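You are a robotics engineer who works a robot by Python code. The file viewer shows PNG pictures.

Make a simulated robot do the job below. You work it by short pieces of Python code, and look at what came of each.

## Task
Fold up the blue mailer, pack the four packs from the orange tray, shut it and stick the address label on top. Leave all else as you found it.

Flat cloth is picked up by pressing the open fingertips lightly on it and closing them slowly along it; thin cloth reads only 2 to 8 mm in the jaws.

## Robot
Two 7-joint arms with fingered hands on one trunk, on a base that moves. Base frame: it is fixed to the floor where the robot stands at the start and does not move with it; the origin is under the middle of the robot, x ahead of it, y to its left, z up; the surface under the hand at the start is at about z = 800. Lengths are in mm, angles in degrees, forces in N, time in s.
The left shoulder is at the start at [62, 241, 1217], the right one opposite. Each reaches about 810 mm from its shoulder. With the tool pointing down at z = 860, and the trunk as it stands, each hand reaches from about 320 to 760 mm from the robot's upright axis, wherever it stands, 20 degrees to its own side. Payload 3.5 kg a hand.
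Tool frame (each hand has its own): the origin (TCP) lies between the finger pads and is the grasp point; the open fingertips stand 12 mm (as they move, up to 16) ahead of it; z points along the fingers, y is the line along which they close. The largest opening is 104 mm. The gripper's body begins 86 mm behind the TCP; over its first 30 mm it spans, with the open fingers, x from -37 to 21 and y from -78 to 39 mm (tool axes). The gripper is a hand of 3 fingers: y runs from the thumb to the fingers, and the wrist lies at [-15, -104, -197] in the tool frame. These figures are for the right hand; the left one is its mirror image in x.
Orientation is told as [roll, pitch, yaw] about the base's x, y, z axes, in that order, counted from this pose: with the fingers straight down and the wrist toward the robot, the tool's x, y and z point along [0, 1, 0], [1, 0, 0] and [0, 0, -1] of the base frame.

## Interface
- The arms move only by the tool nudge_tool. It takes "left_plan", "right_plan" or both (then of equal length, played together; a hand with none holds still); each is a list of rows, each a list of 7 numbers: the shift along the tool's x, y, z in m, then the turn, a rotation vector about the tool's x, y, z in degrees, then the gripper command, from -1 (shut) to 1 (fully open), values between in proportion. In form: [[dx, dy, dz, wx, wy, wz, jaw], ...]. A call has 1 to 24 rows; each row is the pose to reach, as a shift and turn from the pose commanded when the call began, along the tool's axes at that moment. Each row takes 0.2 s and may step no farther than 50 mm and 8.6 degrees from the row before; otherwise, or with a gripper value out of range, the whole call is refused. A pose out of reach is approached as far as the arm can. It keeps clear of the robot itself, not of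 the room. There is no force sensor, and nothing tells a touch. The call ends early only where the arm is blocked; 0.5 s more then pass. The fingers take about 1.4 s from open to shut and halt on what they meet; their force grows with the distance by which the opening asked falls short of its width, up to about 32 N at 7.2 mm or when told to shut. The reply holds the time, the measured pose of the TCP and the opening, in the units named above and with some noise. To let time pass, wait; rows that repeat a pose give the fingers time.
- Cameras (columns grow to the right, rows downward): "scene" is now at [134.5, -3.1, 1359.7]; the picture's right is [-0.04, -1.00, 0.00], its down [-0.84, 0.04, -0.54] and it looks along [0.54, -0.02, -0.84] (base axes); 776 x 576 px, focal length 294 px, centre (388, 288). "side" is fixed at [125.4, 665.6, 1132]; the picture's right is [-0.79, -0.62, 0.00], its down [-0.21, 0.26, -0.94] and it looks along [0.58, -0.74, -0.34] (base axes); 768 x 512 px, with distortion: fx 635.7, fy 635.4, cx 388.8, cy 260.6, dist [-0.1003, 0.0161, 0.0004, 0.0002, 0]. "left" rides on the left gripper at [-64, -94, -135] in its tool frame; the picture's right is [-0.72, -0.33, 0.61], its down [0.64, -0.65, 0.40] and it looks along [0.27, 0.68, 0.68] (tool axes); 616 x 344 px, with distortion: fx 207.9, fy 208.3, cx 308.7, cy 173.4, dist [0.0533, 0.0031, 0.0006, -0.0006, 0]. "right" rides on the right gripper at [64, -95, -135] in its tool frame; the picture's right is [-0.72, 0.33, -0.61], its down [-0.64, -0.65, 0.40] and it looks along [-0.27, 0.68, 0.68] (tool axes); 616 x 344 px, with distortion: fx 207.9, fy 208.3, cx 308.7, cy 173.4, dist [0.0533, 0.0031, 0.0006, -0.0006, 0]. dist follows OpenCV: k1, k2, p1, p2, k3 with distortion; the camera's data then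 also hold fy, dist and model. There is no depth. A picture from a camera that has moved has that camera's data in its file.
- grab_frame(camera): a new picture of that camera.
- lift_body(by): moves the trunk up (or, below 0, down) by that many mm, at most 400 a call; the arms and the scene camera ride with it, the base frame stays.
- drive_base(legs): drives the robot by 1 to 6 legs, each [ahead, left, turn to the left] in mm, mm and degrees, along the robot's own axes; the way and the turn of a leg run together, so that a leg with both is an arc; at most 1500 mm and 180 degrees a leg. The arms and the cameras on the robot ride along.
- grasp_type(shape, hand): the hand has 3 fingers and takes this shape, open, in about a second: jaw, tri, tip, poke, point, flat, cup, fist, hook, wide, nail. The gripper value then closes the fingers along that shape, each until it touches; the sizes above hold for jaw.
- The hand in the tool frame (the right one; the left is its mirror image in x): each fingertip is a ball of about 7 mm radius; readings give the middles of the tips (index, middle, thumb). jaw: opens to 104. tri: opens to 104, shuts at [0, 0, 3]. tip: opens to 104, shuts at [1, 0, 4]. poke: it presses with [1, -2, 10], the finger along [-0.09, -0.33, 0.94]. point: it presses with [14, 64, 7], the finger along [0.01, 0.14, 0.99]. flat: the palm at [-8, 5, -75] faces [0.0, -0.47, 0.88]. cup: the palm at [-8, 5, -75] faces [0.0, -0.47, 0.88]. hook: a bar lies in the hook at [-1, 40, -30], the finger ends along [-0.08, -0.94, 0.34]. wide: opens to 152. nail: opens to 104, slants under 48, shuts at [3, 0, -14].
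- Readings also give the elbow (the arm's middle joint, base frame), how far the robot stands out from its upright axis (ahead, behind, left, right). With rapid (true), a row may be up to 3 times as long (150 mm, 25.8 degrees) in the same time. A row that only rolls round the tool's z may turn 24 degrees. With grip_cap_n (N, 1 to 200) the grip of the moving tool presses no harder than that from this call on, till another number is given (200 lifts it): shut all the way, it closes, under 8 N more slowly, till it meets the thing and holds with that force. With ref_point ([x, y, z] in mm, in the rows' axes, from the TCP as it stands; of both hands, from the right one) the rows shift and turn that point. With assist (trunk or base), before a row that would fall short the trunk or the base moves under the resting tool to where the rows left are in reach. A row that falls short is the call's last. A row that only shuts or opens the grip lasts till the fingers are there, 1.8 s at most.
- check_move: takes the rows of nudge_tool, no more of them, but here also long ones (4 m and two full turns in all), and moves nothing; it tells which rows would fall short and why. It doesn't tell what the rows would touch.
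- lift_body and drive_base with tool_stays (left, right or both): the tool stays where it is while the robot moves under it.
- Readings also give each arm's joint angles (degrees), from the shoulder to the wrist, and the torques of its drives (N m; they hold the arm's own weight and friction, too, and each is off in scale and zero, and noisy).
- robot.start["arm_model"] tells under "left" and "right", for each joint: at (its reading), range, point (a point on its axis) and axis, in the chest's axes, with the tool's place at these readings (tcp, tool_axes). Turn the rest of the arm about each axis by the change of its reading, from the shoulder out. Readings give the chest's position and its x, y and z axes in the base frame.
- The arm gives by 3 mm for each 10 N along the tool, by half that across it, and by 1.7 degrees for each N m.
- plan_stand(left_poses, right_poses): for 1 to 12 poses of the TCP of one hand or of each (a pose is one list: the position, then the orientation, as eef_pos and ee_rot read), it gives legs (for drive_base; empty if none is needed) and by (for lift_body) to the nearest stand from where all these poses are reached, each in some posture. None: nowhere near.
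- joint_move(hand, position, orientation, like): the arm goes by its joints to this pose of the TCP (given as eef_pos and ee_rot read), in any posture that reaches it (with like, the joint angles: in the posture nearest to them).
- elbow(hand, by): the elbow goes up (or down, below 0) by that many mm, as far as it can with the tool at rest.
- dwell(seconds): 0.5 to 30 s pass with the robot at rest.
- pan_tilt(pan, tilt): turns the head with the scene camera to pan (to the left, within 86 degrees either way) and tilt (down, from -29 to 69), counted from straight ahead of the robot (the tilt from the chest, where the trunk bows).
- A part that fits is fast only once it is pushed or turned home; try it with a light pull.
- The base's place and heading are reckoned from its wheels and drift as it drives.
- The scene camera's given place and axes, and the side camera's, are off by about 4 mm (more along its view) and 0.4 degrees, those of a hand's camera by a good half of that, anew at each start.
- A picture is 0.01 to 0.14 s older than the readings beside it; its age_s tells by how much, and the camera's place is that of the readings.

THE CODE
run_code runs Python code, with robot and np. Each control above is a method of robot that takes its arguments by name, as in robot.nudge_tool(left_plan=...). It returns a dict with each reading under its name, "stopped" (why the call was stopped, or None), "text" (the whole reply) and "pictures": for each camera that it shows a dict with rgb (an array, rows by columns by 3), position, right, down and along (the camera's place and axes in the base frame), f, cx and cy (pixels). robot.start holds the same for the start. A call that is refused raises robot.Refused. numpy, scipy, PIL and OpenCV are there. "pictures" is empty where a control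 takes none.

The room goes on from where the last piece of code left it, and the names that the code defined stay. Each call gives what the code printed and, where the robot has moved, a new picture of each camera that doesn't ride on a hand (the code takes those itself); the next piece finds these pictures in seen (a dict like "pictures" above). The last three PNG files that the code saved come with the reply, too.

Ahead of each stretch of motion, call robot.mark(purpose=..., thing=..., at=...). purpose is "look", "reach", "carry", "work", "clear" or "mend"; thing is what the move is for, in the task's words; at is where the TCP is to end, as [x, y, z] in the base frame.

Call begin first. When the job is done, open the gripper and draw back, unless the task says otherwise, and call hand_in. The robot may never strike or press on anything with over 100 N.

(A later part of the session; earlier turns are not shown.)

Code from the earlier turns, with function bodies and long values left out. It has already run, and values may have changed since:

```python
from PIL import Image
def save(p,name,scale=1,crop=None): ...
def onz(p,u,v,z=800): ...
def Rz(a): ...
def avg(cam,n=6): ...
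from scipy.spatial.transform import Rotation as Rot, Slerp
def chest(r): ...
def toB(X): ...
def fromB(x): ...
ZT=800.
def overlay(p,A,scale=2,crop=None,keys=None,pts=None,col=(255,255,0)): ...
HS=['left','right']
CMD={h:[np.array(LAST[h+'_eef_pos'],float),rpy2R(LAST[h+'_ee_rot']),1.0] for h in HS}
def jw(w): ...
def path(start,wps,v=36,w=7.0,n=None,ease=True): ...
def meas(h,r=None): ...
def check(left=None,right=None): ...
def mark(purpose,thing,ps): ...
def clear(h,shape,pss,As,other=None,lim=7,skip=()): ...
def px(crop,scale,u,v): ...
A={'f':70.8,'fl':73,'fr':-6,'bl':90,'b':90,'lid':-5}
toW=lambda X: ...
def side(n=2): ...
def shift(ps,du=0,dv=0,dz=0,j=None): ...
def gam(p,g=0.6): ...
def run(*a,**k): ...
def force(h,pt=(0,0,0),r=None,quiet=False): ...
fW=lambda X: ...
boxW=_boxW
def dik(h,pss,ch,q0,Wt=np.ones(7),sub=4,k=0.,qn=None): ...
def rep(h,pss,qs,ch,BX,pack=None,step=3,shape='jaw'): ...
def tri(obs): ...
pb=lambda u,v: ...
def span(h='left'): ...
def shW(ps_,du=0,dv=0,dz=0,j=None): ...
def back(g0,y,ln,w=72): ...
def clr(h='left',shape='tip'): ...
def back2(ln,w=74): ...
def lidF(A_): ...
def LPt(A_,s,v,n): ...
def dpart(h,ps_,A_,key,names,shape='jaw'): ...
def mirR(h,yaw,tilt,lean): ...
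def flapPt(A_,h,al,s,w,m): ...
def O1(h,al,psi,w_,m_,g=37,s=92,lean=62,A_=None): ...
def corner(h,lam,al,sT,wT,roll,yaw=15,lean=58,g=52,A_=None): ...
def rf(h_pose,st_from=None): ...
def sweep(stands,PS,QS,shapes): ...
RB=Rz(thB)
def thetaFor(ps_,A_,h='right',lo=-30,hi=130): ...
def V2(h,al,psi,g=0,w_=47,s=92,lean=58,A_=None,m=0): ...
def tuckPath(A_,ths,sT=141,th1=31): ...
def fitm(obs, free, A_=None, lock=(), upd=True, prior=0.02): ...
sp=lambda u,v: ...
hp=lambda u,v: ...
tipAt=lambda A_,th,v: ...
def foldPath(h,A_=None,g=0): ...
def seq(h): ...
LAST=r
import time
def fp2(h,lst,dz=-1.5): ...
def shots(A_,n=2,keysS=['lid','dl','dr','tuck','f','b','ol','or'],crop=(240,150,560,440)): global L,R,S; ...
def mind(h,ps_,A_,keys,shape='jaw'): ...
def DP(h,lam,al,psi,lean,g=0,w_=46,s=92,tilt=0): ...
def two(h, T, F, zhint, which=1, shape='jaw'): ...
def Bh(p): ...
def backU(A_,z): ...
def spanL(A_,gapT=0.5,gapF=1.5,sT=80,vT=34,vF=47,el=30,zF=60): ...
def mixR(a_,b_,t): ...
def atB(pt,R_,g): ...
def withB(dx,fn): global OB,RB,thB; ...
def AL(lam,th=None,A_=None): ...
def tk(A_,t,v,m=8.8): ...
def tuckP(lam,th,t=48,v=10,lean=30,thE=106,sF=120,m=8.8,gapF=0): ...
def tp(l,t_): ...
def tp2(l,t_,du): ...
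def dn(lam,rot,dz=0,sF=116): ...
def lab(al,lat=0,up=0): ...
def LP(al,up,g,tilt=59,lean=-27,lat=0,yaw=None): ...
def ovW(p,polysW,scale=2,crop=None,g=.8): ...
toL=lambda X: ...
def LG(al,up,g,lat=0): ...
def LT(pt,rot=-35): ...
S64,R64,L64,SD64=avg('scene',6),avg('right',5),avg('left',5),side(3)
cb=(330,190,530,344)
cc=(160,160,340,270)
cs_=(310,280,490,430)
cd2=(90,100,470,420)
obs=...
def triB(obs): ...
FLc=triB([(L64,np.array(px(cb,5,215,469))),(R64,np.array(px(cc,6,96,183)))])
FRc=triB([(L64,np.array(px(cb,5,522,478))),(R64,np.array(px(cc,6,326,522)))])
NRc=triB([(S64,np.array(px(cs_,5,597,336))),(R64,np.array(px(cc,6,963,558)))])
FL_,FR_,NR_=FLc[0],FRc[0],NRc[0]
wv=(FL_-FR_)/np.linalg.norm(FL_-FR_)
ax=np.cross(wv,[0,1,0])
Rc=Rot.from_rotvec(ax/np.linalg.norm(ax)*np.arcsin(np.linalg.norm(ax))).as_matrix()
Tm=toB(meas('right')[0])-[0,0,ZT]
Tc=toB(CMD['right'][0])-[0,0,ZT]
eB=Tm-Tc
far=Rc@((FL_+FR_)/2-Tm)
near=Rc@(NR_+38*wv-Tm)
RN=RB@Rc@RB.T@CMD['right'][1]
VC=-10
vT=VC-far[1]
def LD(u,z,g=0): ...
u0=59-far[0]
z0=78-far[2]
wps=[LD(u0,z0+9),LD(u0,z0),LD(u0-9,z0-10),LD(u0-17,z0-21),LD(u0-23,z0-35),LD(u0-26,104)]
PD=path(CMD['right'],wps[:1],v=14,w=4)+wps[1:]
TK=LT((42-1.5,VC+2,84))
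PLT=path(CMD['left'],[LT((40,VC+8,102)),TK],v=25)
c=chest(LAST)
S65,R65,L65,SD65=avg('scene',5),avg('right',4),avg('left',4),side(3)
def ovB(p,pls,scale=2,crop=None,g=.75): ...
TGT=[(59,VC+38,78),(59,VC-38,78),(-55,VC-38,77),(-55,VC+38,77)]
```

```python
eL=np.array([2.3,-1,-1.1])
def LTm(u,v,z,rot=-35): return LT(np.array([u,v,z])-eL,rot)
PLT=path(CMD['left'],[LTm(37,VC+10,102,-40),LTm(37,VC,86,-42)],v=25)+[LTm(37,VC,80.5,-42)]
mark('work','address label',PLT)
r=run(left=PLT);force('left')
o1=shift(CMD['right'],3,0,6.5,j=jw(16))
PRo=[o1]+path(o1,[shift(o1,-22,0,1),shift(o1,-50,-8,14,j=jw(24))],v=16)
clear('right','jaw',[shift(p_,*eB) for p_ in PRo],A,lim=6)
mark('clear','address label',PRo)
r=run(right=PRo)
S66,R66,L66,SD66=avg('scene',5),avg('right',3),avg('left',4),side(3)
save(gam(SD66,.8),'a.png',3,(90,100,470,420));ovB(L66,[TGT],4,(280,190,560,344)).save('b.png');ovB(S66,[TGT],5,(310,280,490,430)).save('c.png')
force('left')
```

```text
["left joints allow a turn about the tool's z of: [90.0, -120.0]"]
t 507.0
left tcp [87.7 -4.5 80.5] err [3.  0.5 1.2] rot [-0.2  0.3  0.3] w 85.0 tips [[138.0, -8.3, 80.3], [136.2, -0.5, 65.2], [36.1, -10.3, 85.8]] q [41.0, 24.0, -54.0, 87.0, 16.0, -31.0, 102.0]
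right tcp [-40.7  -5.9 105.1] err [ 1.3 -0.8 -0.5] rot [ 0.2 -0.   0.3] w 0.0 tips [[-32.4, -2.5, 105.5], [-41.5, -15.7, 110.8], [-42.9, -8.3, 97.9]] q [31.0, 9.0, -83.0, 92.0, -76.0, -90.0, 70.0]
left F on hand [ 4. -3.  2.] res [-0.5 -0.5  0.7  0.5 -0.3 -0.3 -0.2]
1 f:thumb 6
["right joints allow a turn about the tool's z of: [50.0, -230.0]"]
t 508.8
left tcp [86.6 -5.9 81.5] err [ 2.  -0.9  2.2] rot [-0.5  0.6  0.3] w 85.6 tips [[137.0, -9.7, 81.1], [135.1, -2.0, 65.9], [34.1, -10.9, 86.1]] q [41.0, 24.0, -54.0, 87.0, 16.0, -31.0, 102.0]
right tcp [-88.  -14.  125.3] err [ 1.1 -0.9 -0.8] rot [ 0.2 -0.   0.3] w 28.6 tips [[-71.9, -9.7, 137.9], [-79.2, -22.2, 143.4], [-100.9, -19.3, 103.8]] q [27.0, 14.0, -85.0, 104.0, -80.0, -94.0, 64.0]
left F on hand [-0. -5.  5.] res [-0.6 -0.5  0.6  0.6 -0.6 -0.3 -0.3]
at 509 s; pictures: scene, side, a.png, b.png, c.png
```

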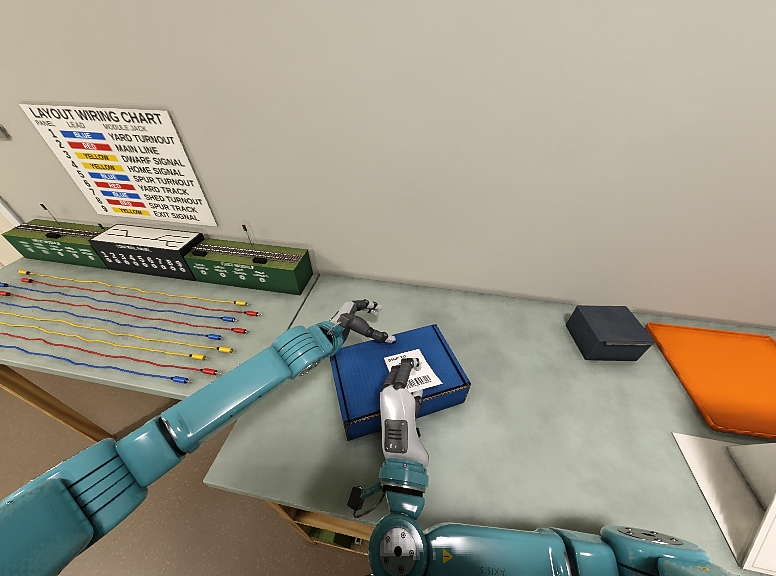

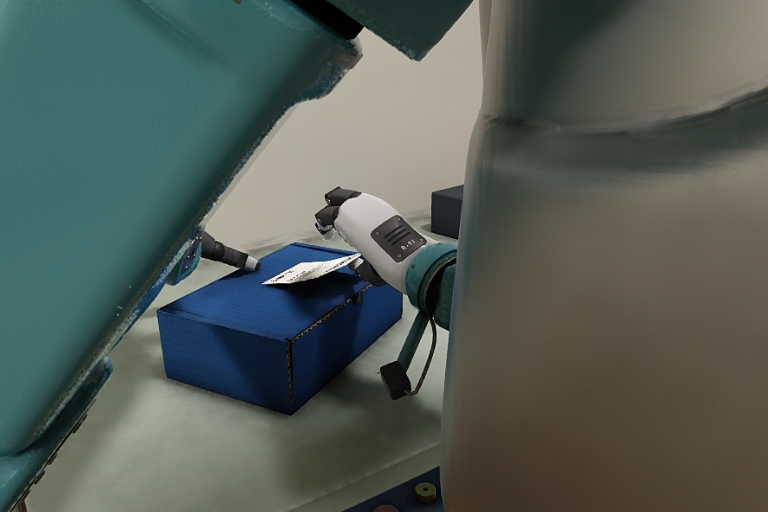

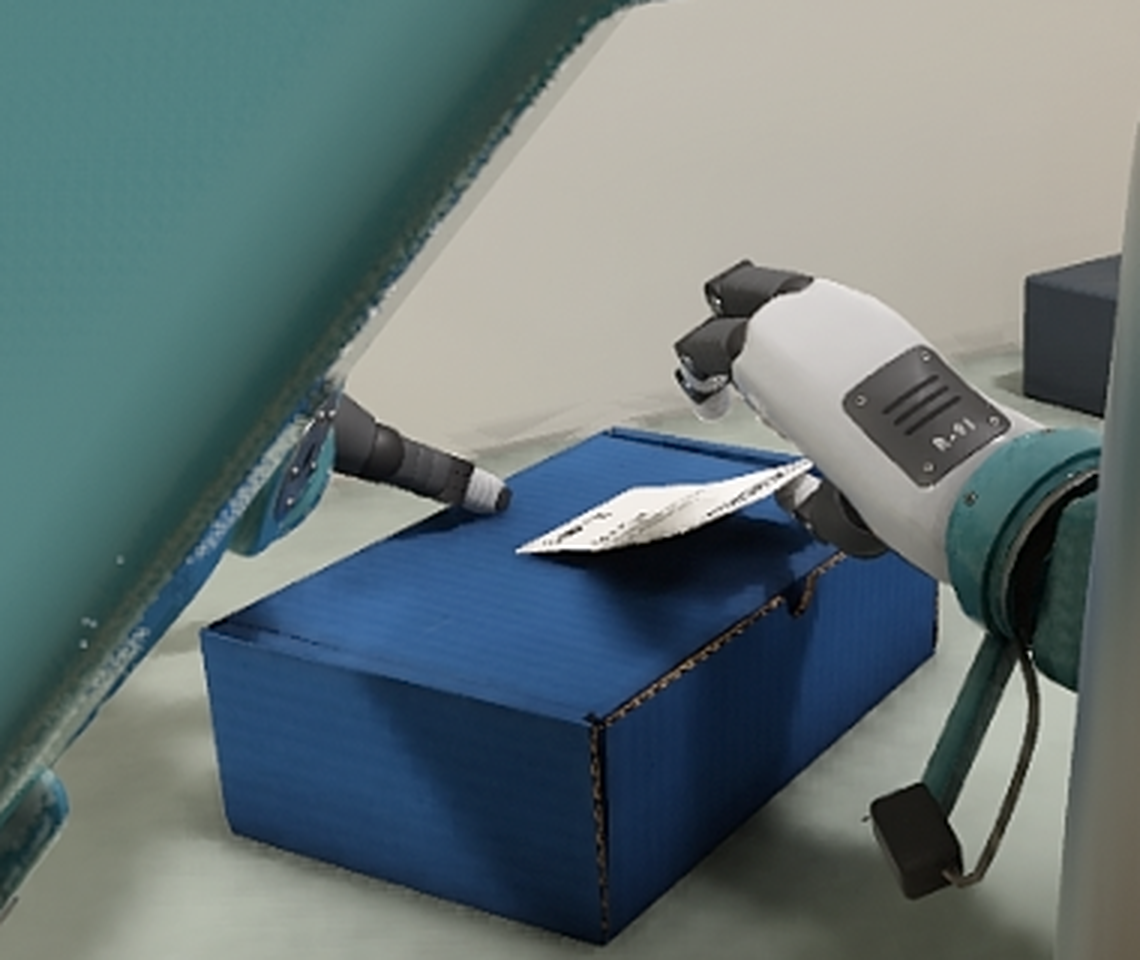

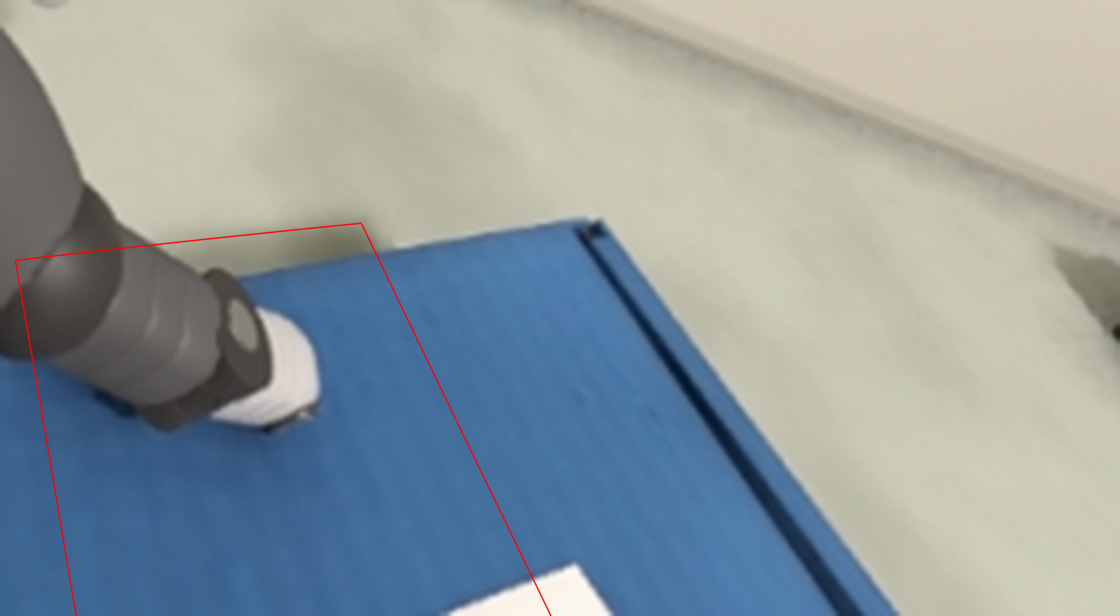

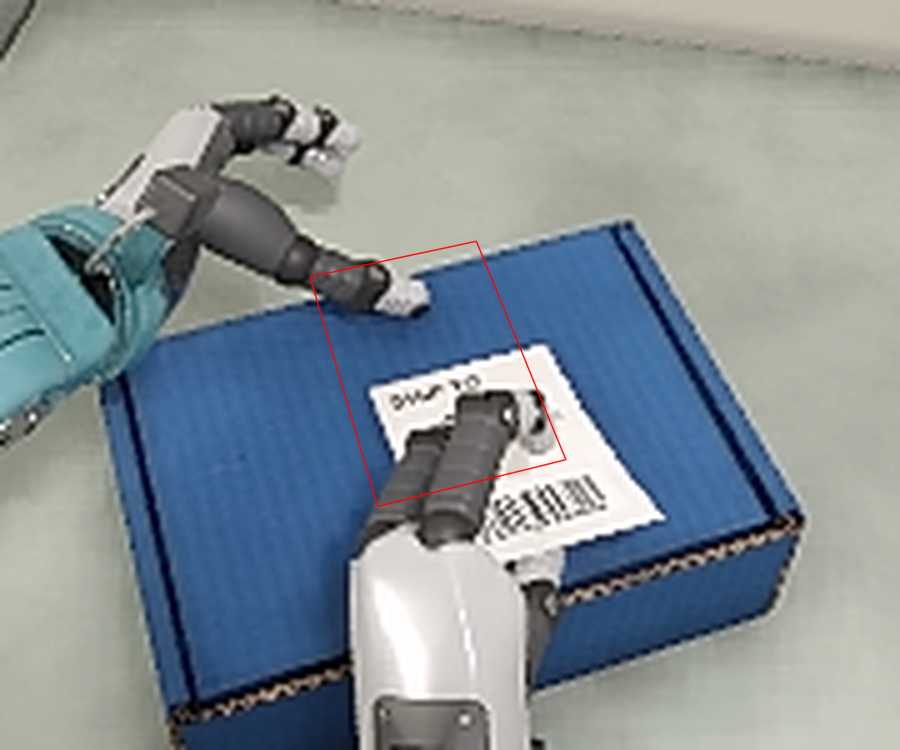

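```python
R66=avg('right',8);SD66=side(6)
save(gam(R66,.6),'a.png',6,(190,150,370,290))
save(gam(SD66,.75),'b.png',7,(240,210,400,320))
save(gam(S66,.8),'c.png',9,(360,335,470,410))
print(LAST['right_fingertips'],LAST['left_fingertips'])
```

```text
[[5.8, 19.7, 4.1], [-9.7, 19.0, 4.0], [-1.7, -25.5, 2.1]] [[-6.2, 50.0, 3.5], [10.9, 49.7, 4.4], [-1.6, -52.9, 2.1]]
at 509 s; pictures: a.png, b.png, c.png
```

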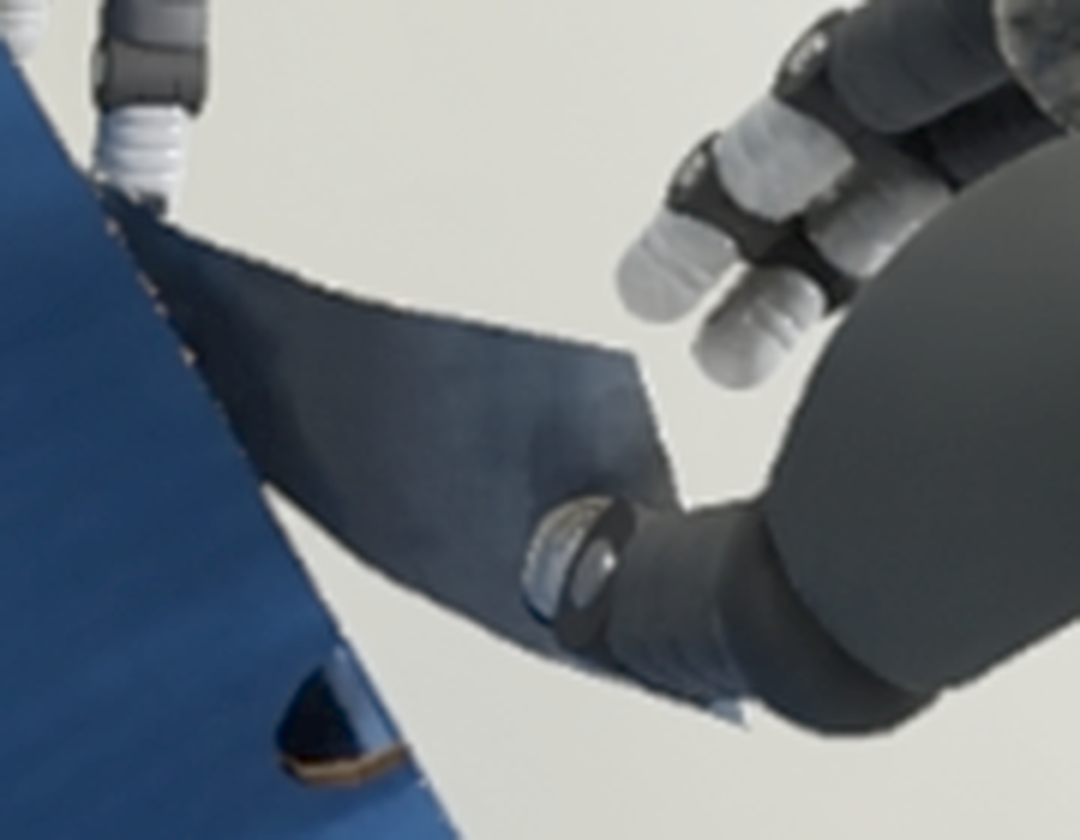

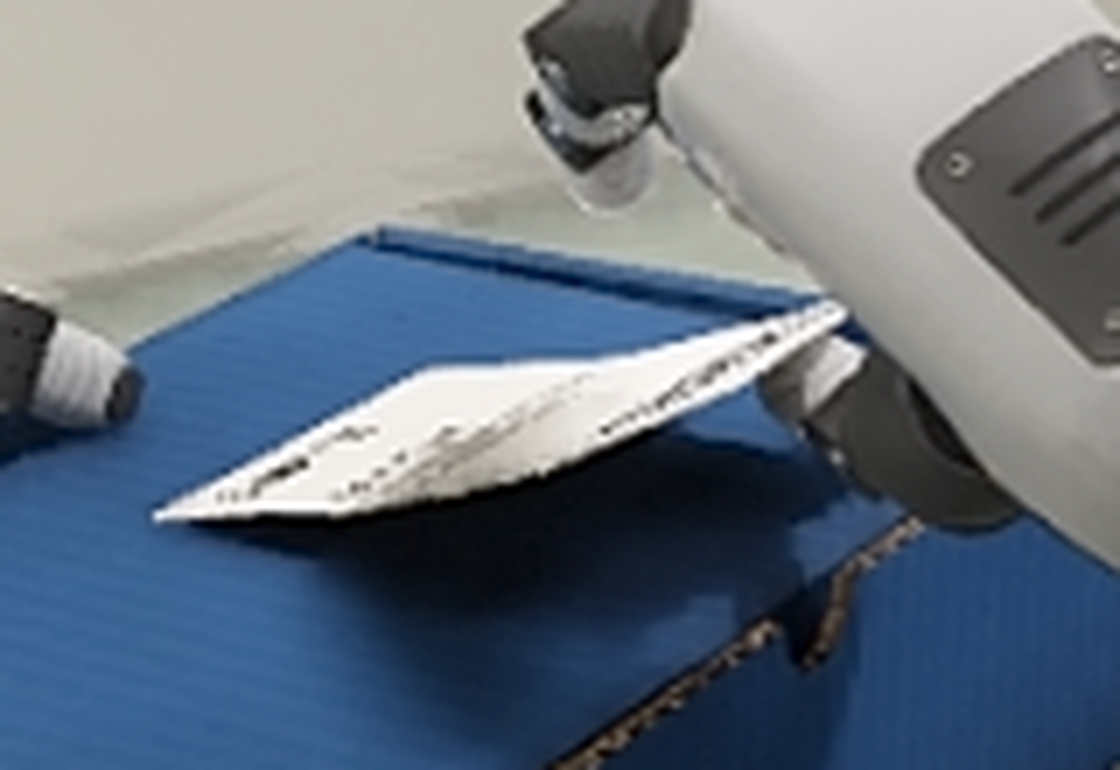

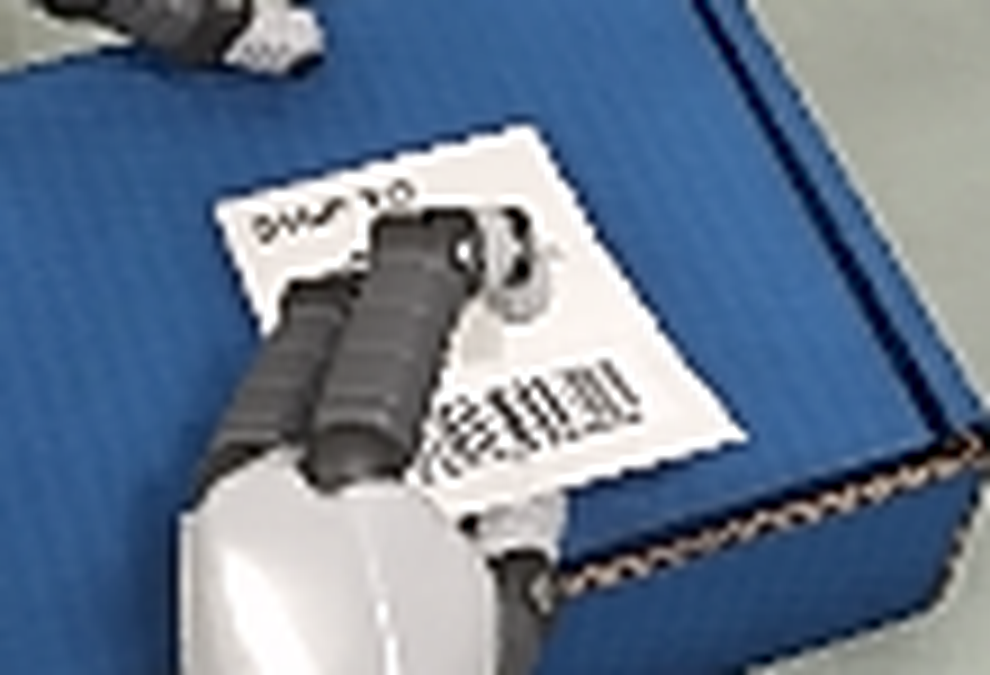

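```python
obs=[(S66,px(cs_,5,632,219),(76.5,-121.5,78)),(S66,px(cs_,5,168,714),(-77,121,78)),(S66,px(cs_,5,804,516),(-77,-121,78)),(S66,px(cs_,5,773,613),(-77.5,-121,0)),(S66,(347.3,440.3),(-77.5,121,0)),
     (L66,px((280,190,560,344),4,602,219),(76.5,-121.5,78))]
x=fitm(obs,[],upd=True,prior=.01)
ce=(360,335,470,410);ca=(190,150,370,290)
onB=lambda p,uv,z:(toB(onz(p,*uv,ZT+z))-[0,0,ZT]).round(1)
print('FL',onB(S66,px(ce,9,214,202),77.5),'FR',onB(S66,px(ce,9,532,125),77.5),onB(L66,px((280,190,560,344),4,576,563),77.5))
print('NR',triB([(S66,np.array(px(ce,9,748,438))),(R66,np.array(px(ca,6,745,723)))]))
for h in HS:
    pm,Rm=meas(h);print(h,(toB(pm)-[0,0,ZT]).round(1),[(toB(pm+Rm@t)-[0,0,ZT]).round(1).tolist() for t in np.array(LAST[h+'_fingertips'])])
Image.fromarray(overlay(gam(S66,.8),A,scale=5,crop=(310,290,490,450),keys=['lid','f','ol','or'])).save('a.png')
```

```text
[-28.7  -0.6   2.9] {} res [-0.9, -0.2, 0.4, -0.3, -0.9, -1.2, -1.6, -0.4, 0.5, 0.2, 0.6, 0.8]
B [618.6 222.4   0. ] 12.78
FL [27.1 17.  77.5] FR [ 24.2 -59.5  77.5] [ 26.2 -58.8  77.5]
NR (array([-80.3, -57.1, 114.3]), [[-0.7, -0.6], [0.7, 1.8]])
left [114.9 -11.1  81.5] [[165.0, -17.5, 81.1], [163.5, -9.6, 65.9], [62.2, -13.4, 86.1]]
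right [-59.9 -10.4 125.3] [[-43.6, -6.8, 137.9], [-51.6, -19.0, 143.4], [-73.1, -15.0, 103.8]]
at 509 s; pictures: a.png
```

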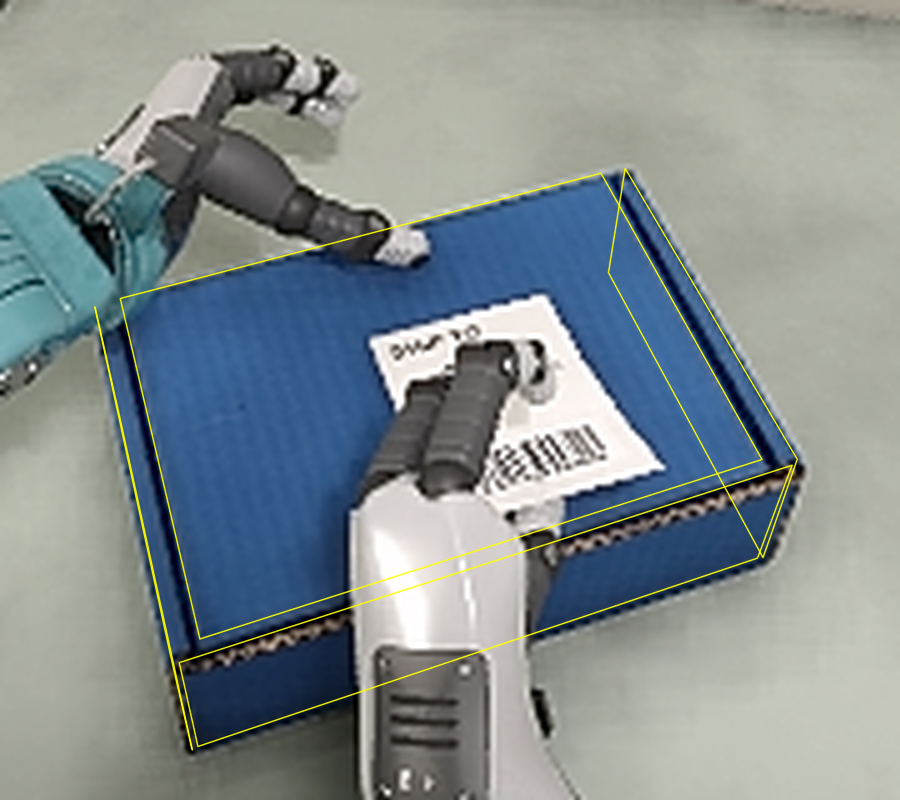

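```python
RL0=RB.T@CMD['left'][1]   # now the pressing attitude; rot counts from here
def LTm(u,v,z,rot=0): return LT(np.array([u,v,z])-eL,rot)
mark('mend','address label',[CMD['right']])
r=run(right=[[CMD['right'][0],CMD['right'][1],-1.]],grip_cap_n=8)
S67,R67=avg('scene',4),avg('right',4)
eB=np.array([1.4,-1,-.8]);RN=RB@Rz(1.5)@RB.T@CMD['right'][1]
def LD(u,v,z,g=0): return atB(np.array([u,v,z])-eB,RN,g)
save(gam(R67,.6),'a.png',4,(130,130,400,300));save(gam(S67,.8),'c.png',7,(350,320,480,420))
print(LAST['right_fingertips'])
```

```text
["right joints allow a turn about the tool's z of: [50.0, -230.0]"]
t 510.9
left tcp [115.  -10.2  83.1] err [ 2.  -0.1  3.8] rot [-0.5  0.6  0.2] w 84.1 tips [[165.1, -16.6, 82.7], [163.6, -8.8, 67.5], [65.0, -12.4, 85.7]] q [41.0, 24.0, -54.0, 87.0, 16.0, -31.0, 102.0]
right tcp [-59.8 -10.2 125.4] err [ 1.1 -0.7 -0.7] rot [ 0.2 -0.   0.3] w 2.2 tips [[-55.5, -6.7, 121.2], [-63.0, -21.1, 129.8], [-65.3, -12.3, 113.3]] q [27.0, 14.0, -85.0, 104.0, -80.0, -94.0, 64.0]
[[6.4, -1.0, 2.4], [-11.8, 1.1, 2.8], [0.4, -13.3, 2.2]]
at 511 s; pictures: scene, side, a.png, c.png
```

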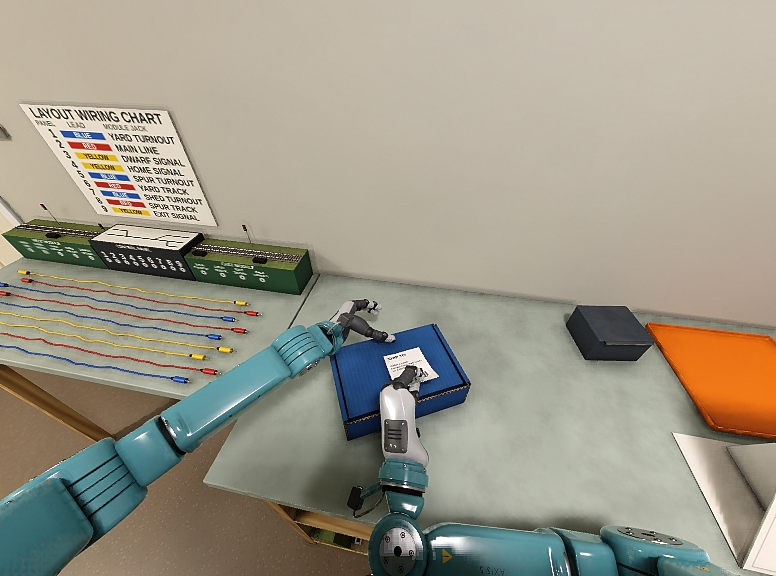

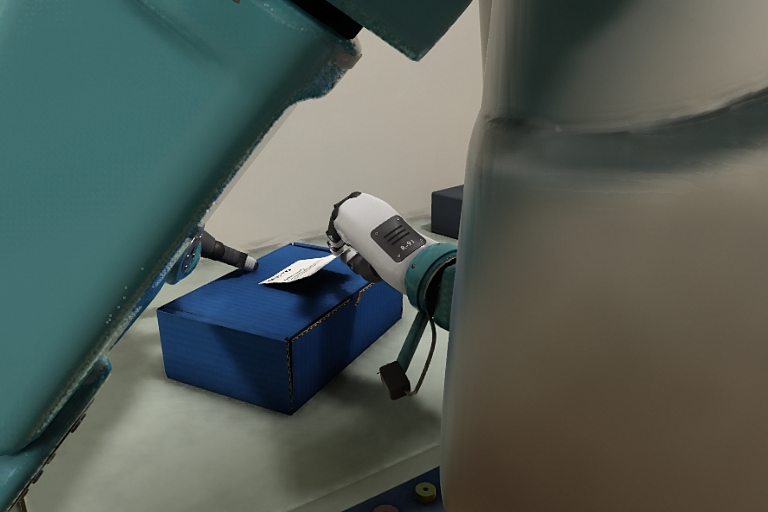

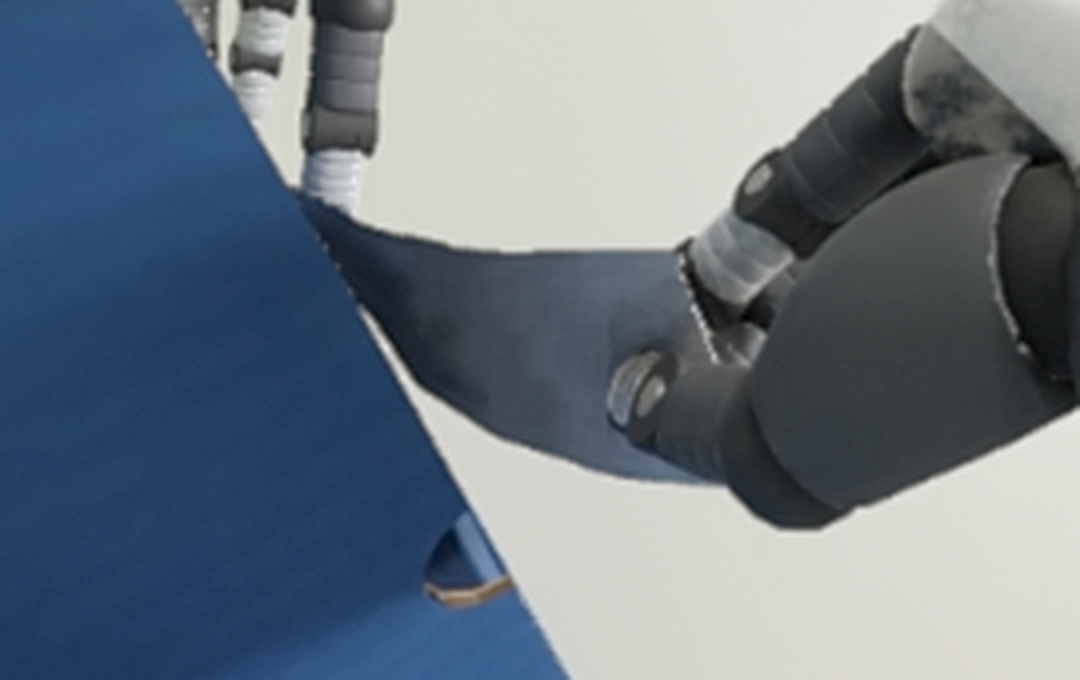

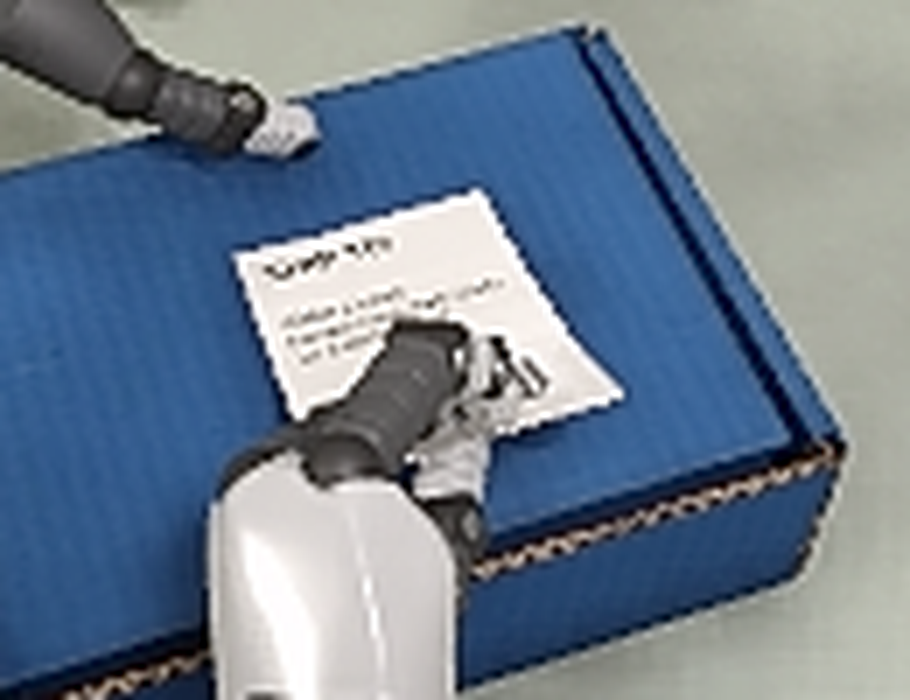

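```python
cf=(350,320,480,420);SD67=side(5)
FL_=onB(S67,px(cf,7,232,255),77.5);FR_=onB(S67,px(cf,7,482,187),77.5);print(FL_,FR_,np.degrees(np.arctan2(-(FL_-FR_)[0],(FL_-FR_)[1])))
print('corner',onB(S67,px(cf,7,604,28),78),onB(S67,px(cf,7,848,443),78))
save(gam(SD67,.75),'b.png',7,(240,210,400,320))
L67=avg('left',4);ovB(L67,[[FL_,FR_,FR_-[50,0,0],FL_-[50,0,0]]],4,(280,190,560,344)).save('a.png')
```

```text
[29.9 17.5 77.5] [ 29.5 -61.1  77.5] -0.29157905799254225
corner [  74.9 -122.7   78. ] [ -80.  -121.9   78. ]
at 511 s; pictures: b.png, a.png
```

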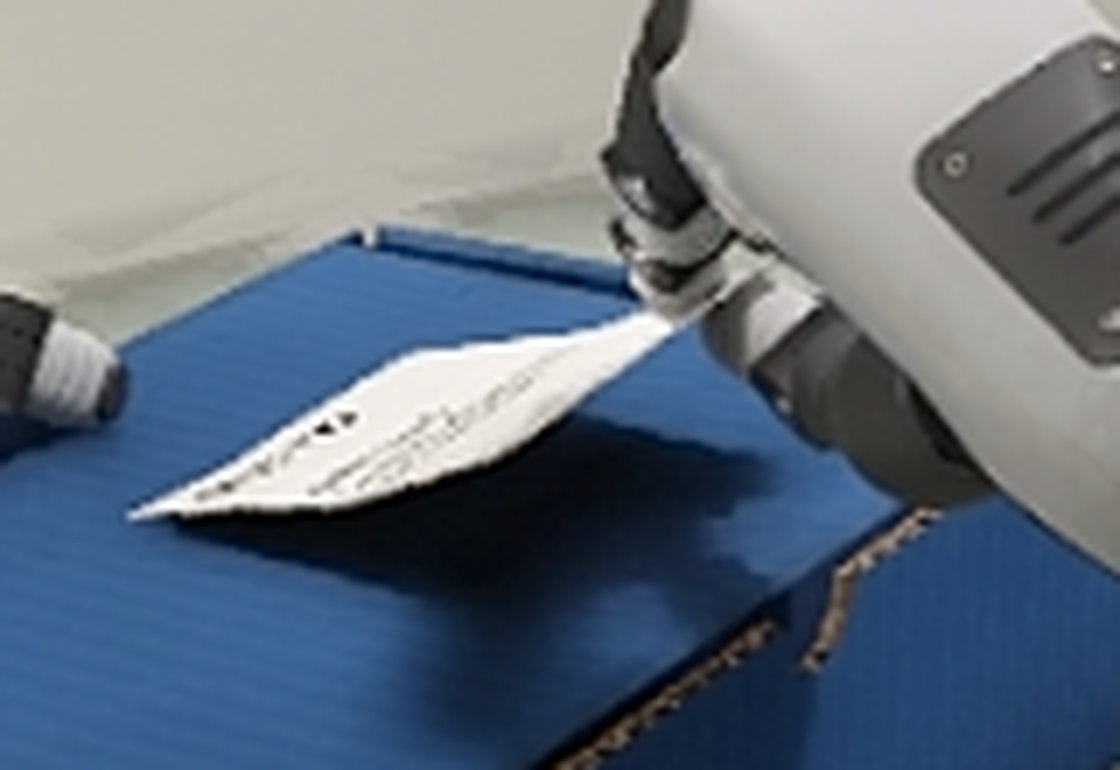

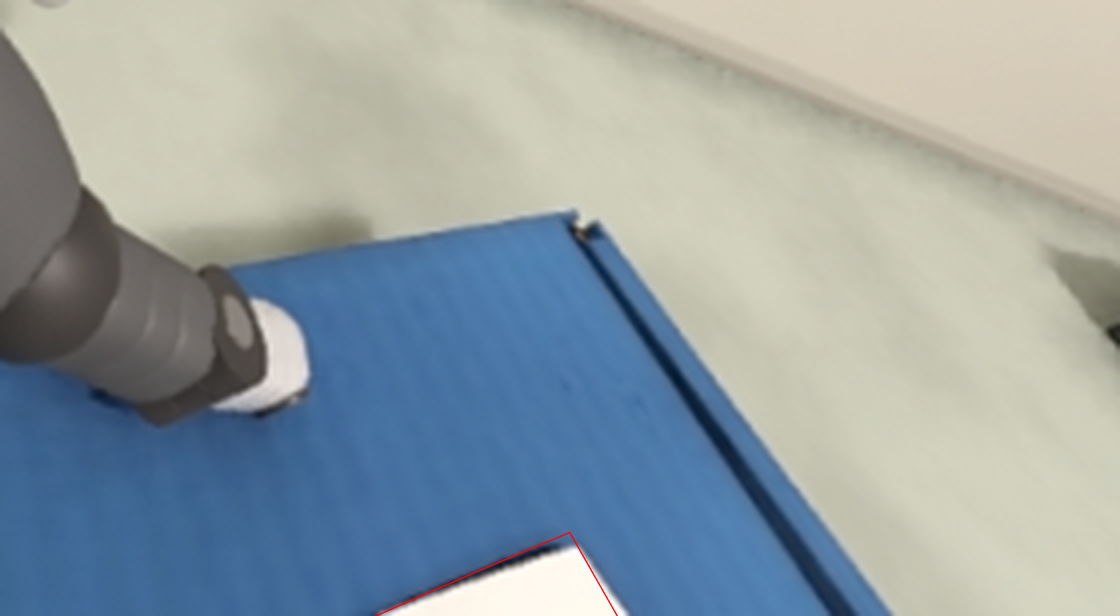

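```python
print(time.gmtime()[3:6],LAST['t'])
RN=CMD['right'][1].copy()
def LD(u,v,z,g=0): return atB(np.array([u,v,z])-eB,RN,g)
PD=[LD(-58,-10,128),LD(-51,-7,129),LD(-43,-3,126),LD(-38,0,119),LD(-37.5,0,113)]
PLT=[LTm(62,-12,92),LTm(56,-11,100),LTm(49,-10,103),LTm(45,-10,102),LTm(44,-10,100)]
for p_ in PD[-2:]: print(mind('right',shift(p_,*eB),A,['lid','f']))
mark('mend','address label',PD)
r=run(left=PLT,right=PD)
S68,L68,SD68,R68=avg('scene',5),avg('left',4),side(4),avg('right',3)
save(gam(SD68,.75),'b.png',6,(220,200,400,320));ovB(L68,[TGT],4,(280,190,560,344)).save('a.png');ovB(S68,[TGT],7,cf).save('c.png')
```

```text
(14, 24, 36) 510.9
lid:thumb 18, f:thumb 18
lid:thumb 12, f:thumb 13
["left joints allow a turn about the tool's z of: [110.0, -140.0]", "right joints allow a turn about the tool's z of: [40.0, -220.0]"]
t 512.4
left tcp [94.7 -8.3 97.1] err [ 2.9 -0.8 -1.7] rot [ 0.  -0.2  0.4] w 86.1 tips [[144.8, -14.7, 97.3], [143.5, -6.7, 82.2], [43.5, -10.4, 100.1]] q [38.0, 25.0, -52.0, 95.0, 13.0, -36.0, 104.0]
right tcp [-36.8   0.5 111.5] err [ 2.1 -0.5 -2.3] rot [ 0.2 -0.   0.3] w 0.0 tips [[-34.6, 3.4, 105.5], [-39.6, -10.6, 113.0], [-42.2, -1.2, 99.4]] q [29.0, 10.0, -84.0, 97.0, -78.0, -93.0, 68.0]
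at 512 s; pictures: scene, side, b.png, a.png, c.png
```

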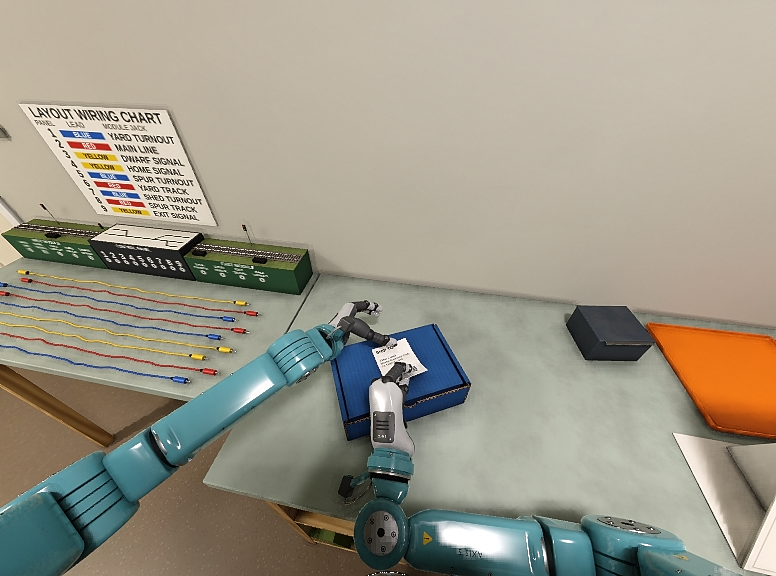

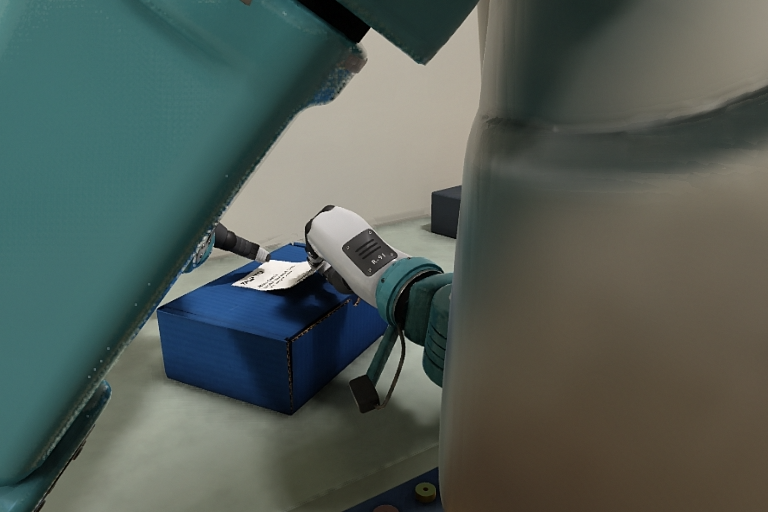

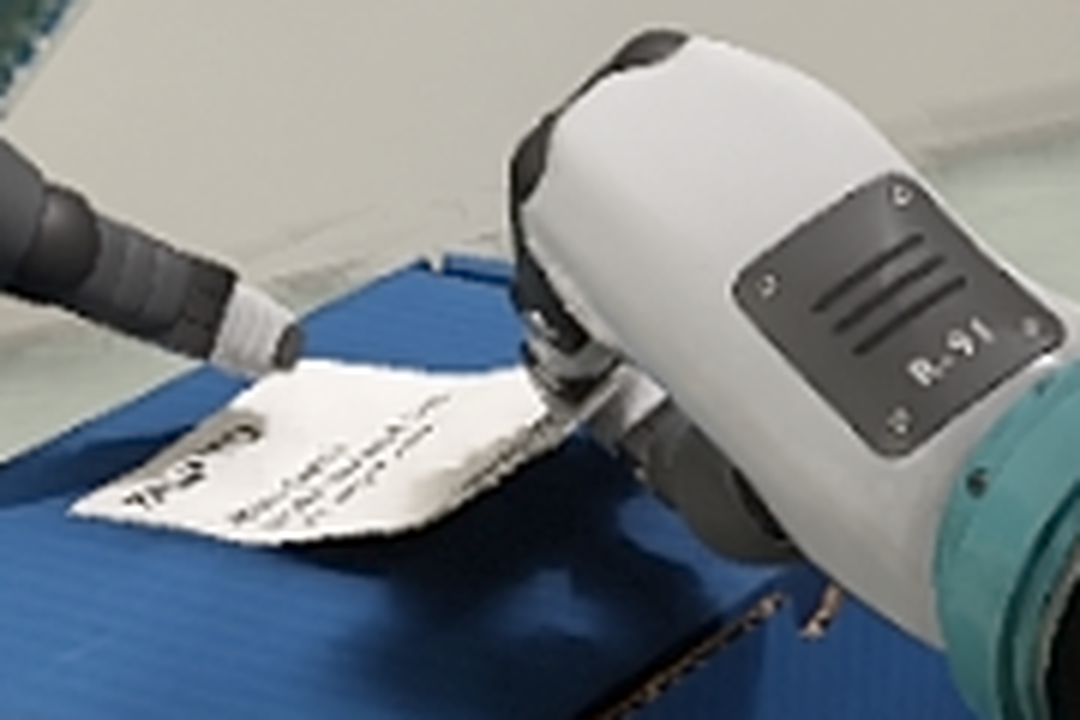

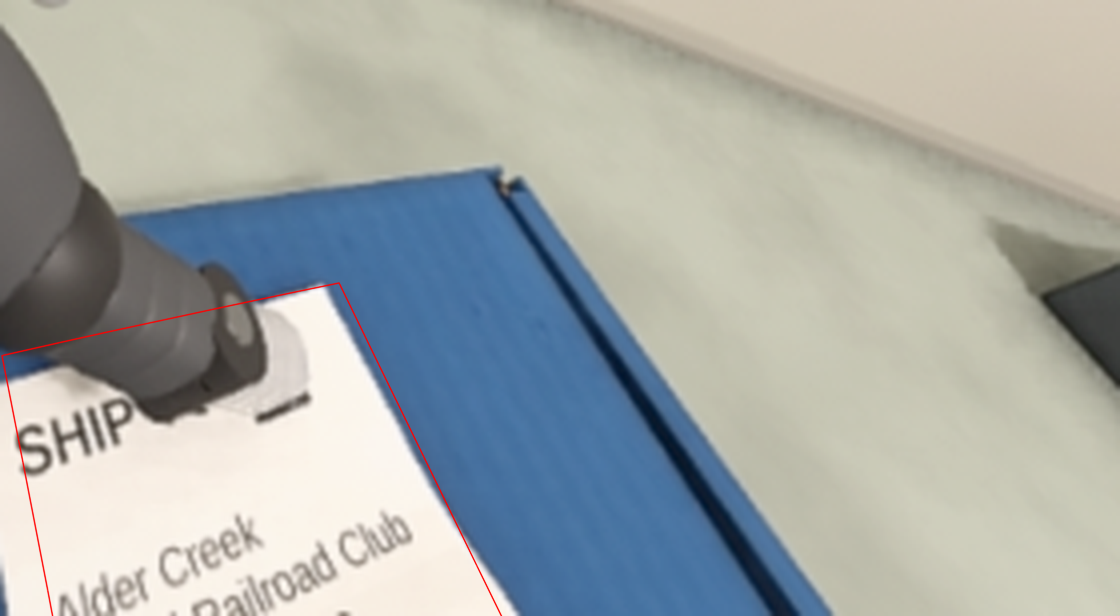

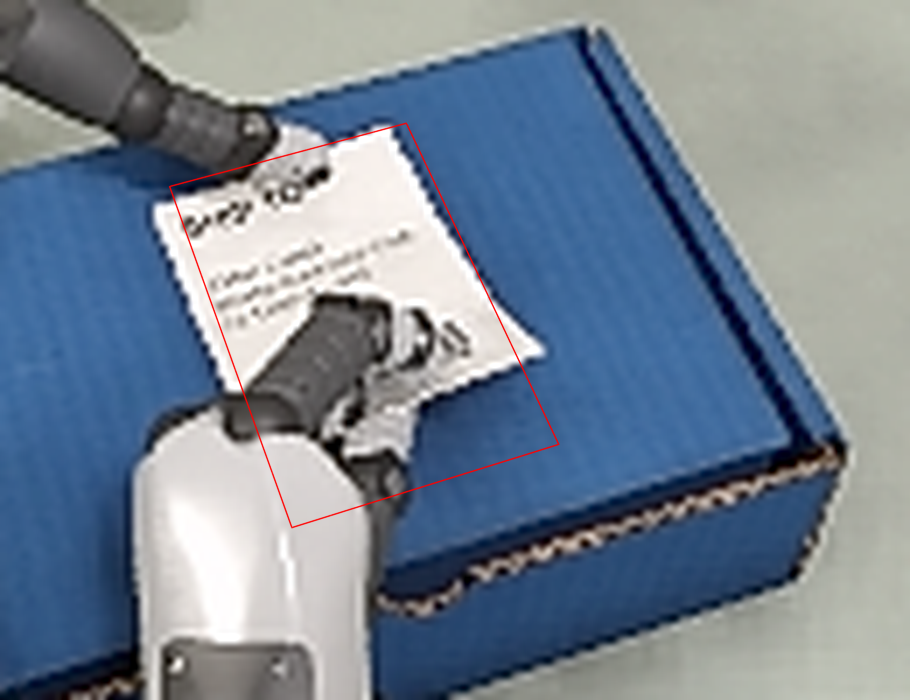

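```python
PLT=[LTm(42,-6,92),LTm(41,-5,85),LTm(41,-5,80),LTm(41,-5,77),LTm(41,-5,77)]
mark('work','address label',PLT)
r=run(left=PLT,grip_cap_n=200,quiet=True);force('left')
r=run(right=[[CMD['right'][0],CMD['right'][1],jw(18)]]);force('left')
S69,L69,SD69,R69=avg('scene',5),avg('left',4),side(4),avg('right',4)
save(gam(SD69,.75),'b.png',6,(220,200,400,320));save(gam(R69,.6),'a.png',5,(160,140,380,300));ovB(S69,[TGT],7,cf).save('c.png')
```

```text
["left joints allow a turn about the tool's z of: [110.0, -140.0]"]
left F on hand [ 2. -3.  4.] res [-0.7 -0.8  0.9  0.8 -0.5 -0.6 -0.3]
["right joints allow a turn about the tool's z of: [40.0, -220.0]"]
t 515.6
left tcp [91.2 -3.9 80.4] err [ 2.4 -1.5  4.6] rot [-0.7  0.8  0.3] w 86.4 tips [[141.3, -10.3, 79.8], [139.7, -2.6, 64.6], [40.3, -7.1, 84.4]] q [36.0, 24.0, -52.0, 93.0, 13.0, -33.0, 103.0]
right tcp [-37.4   1.  112.7] err [ 1.5  0.  -1.1] rot [ 0.2 -0.   0.1] w 25.4 tips [[-23.0, 4.7, 122.0], [-31.2, -8.7, 129.0], [-50.1, -2.4, 90.4]] q [29.0, 10.0, -84.0, 97.0, -78.0, -92.0, 68.0]
left F on hand [-2. -3. 10.] res [-0.6 -0.6  0.5  0.7 -0.8 -0.3 -0.5]
at 516 s; pictures: scene, side, b.png, a.png, c.png
```

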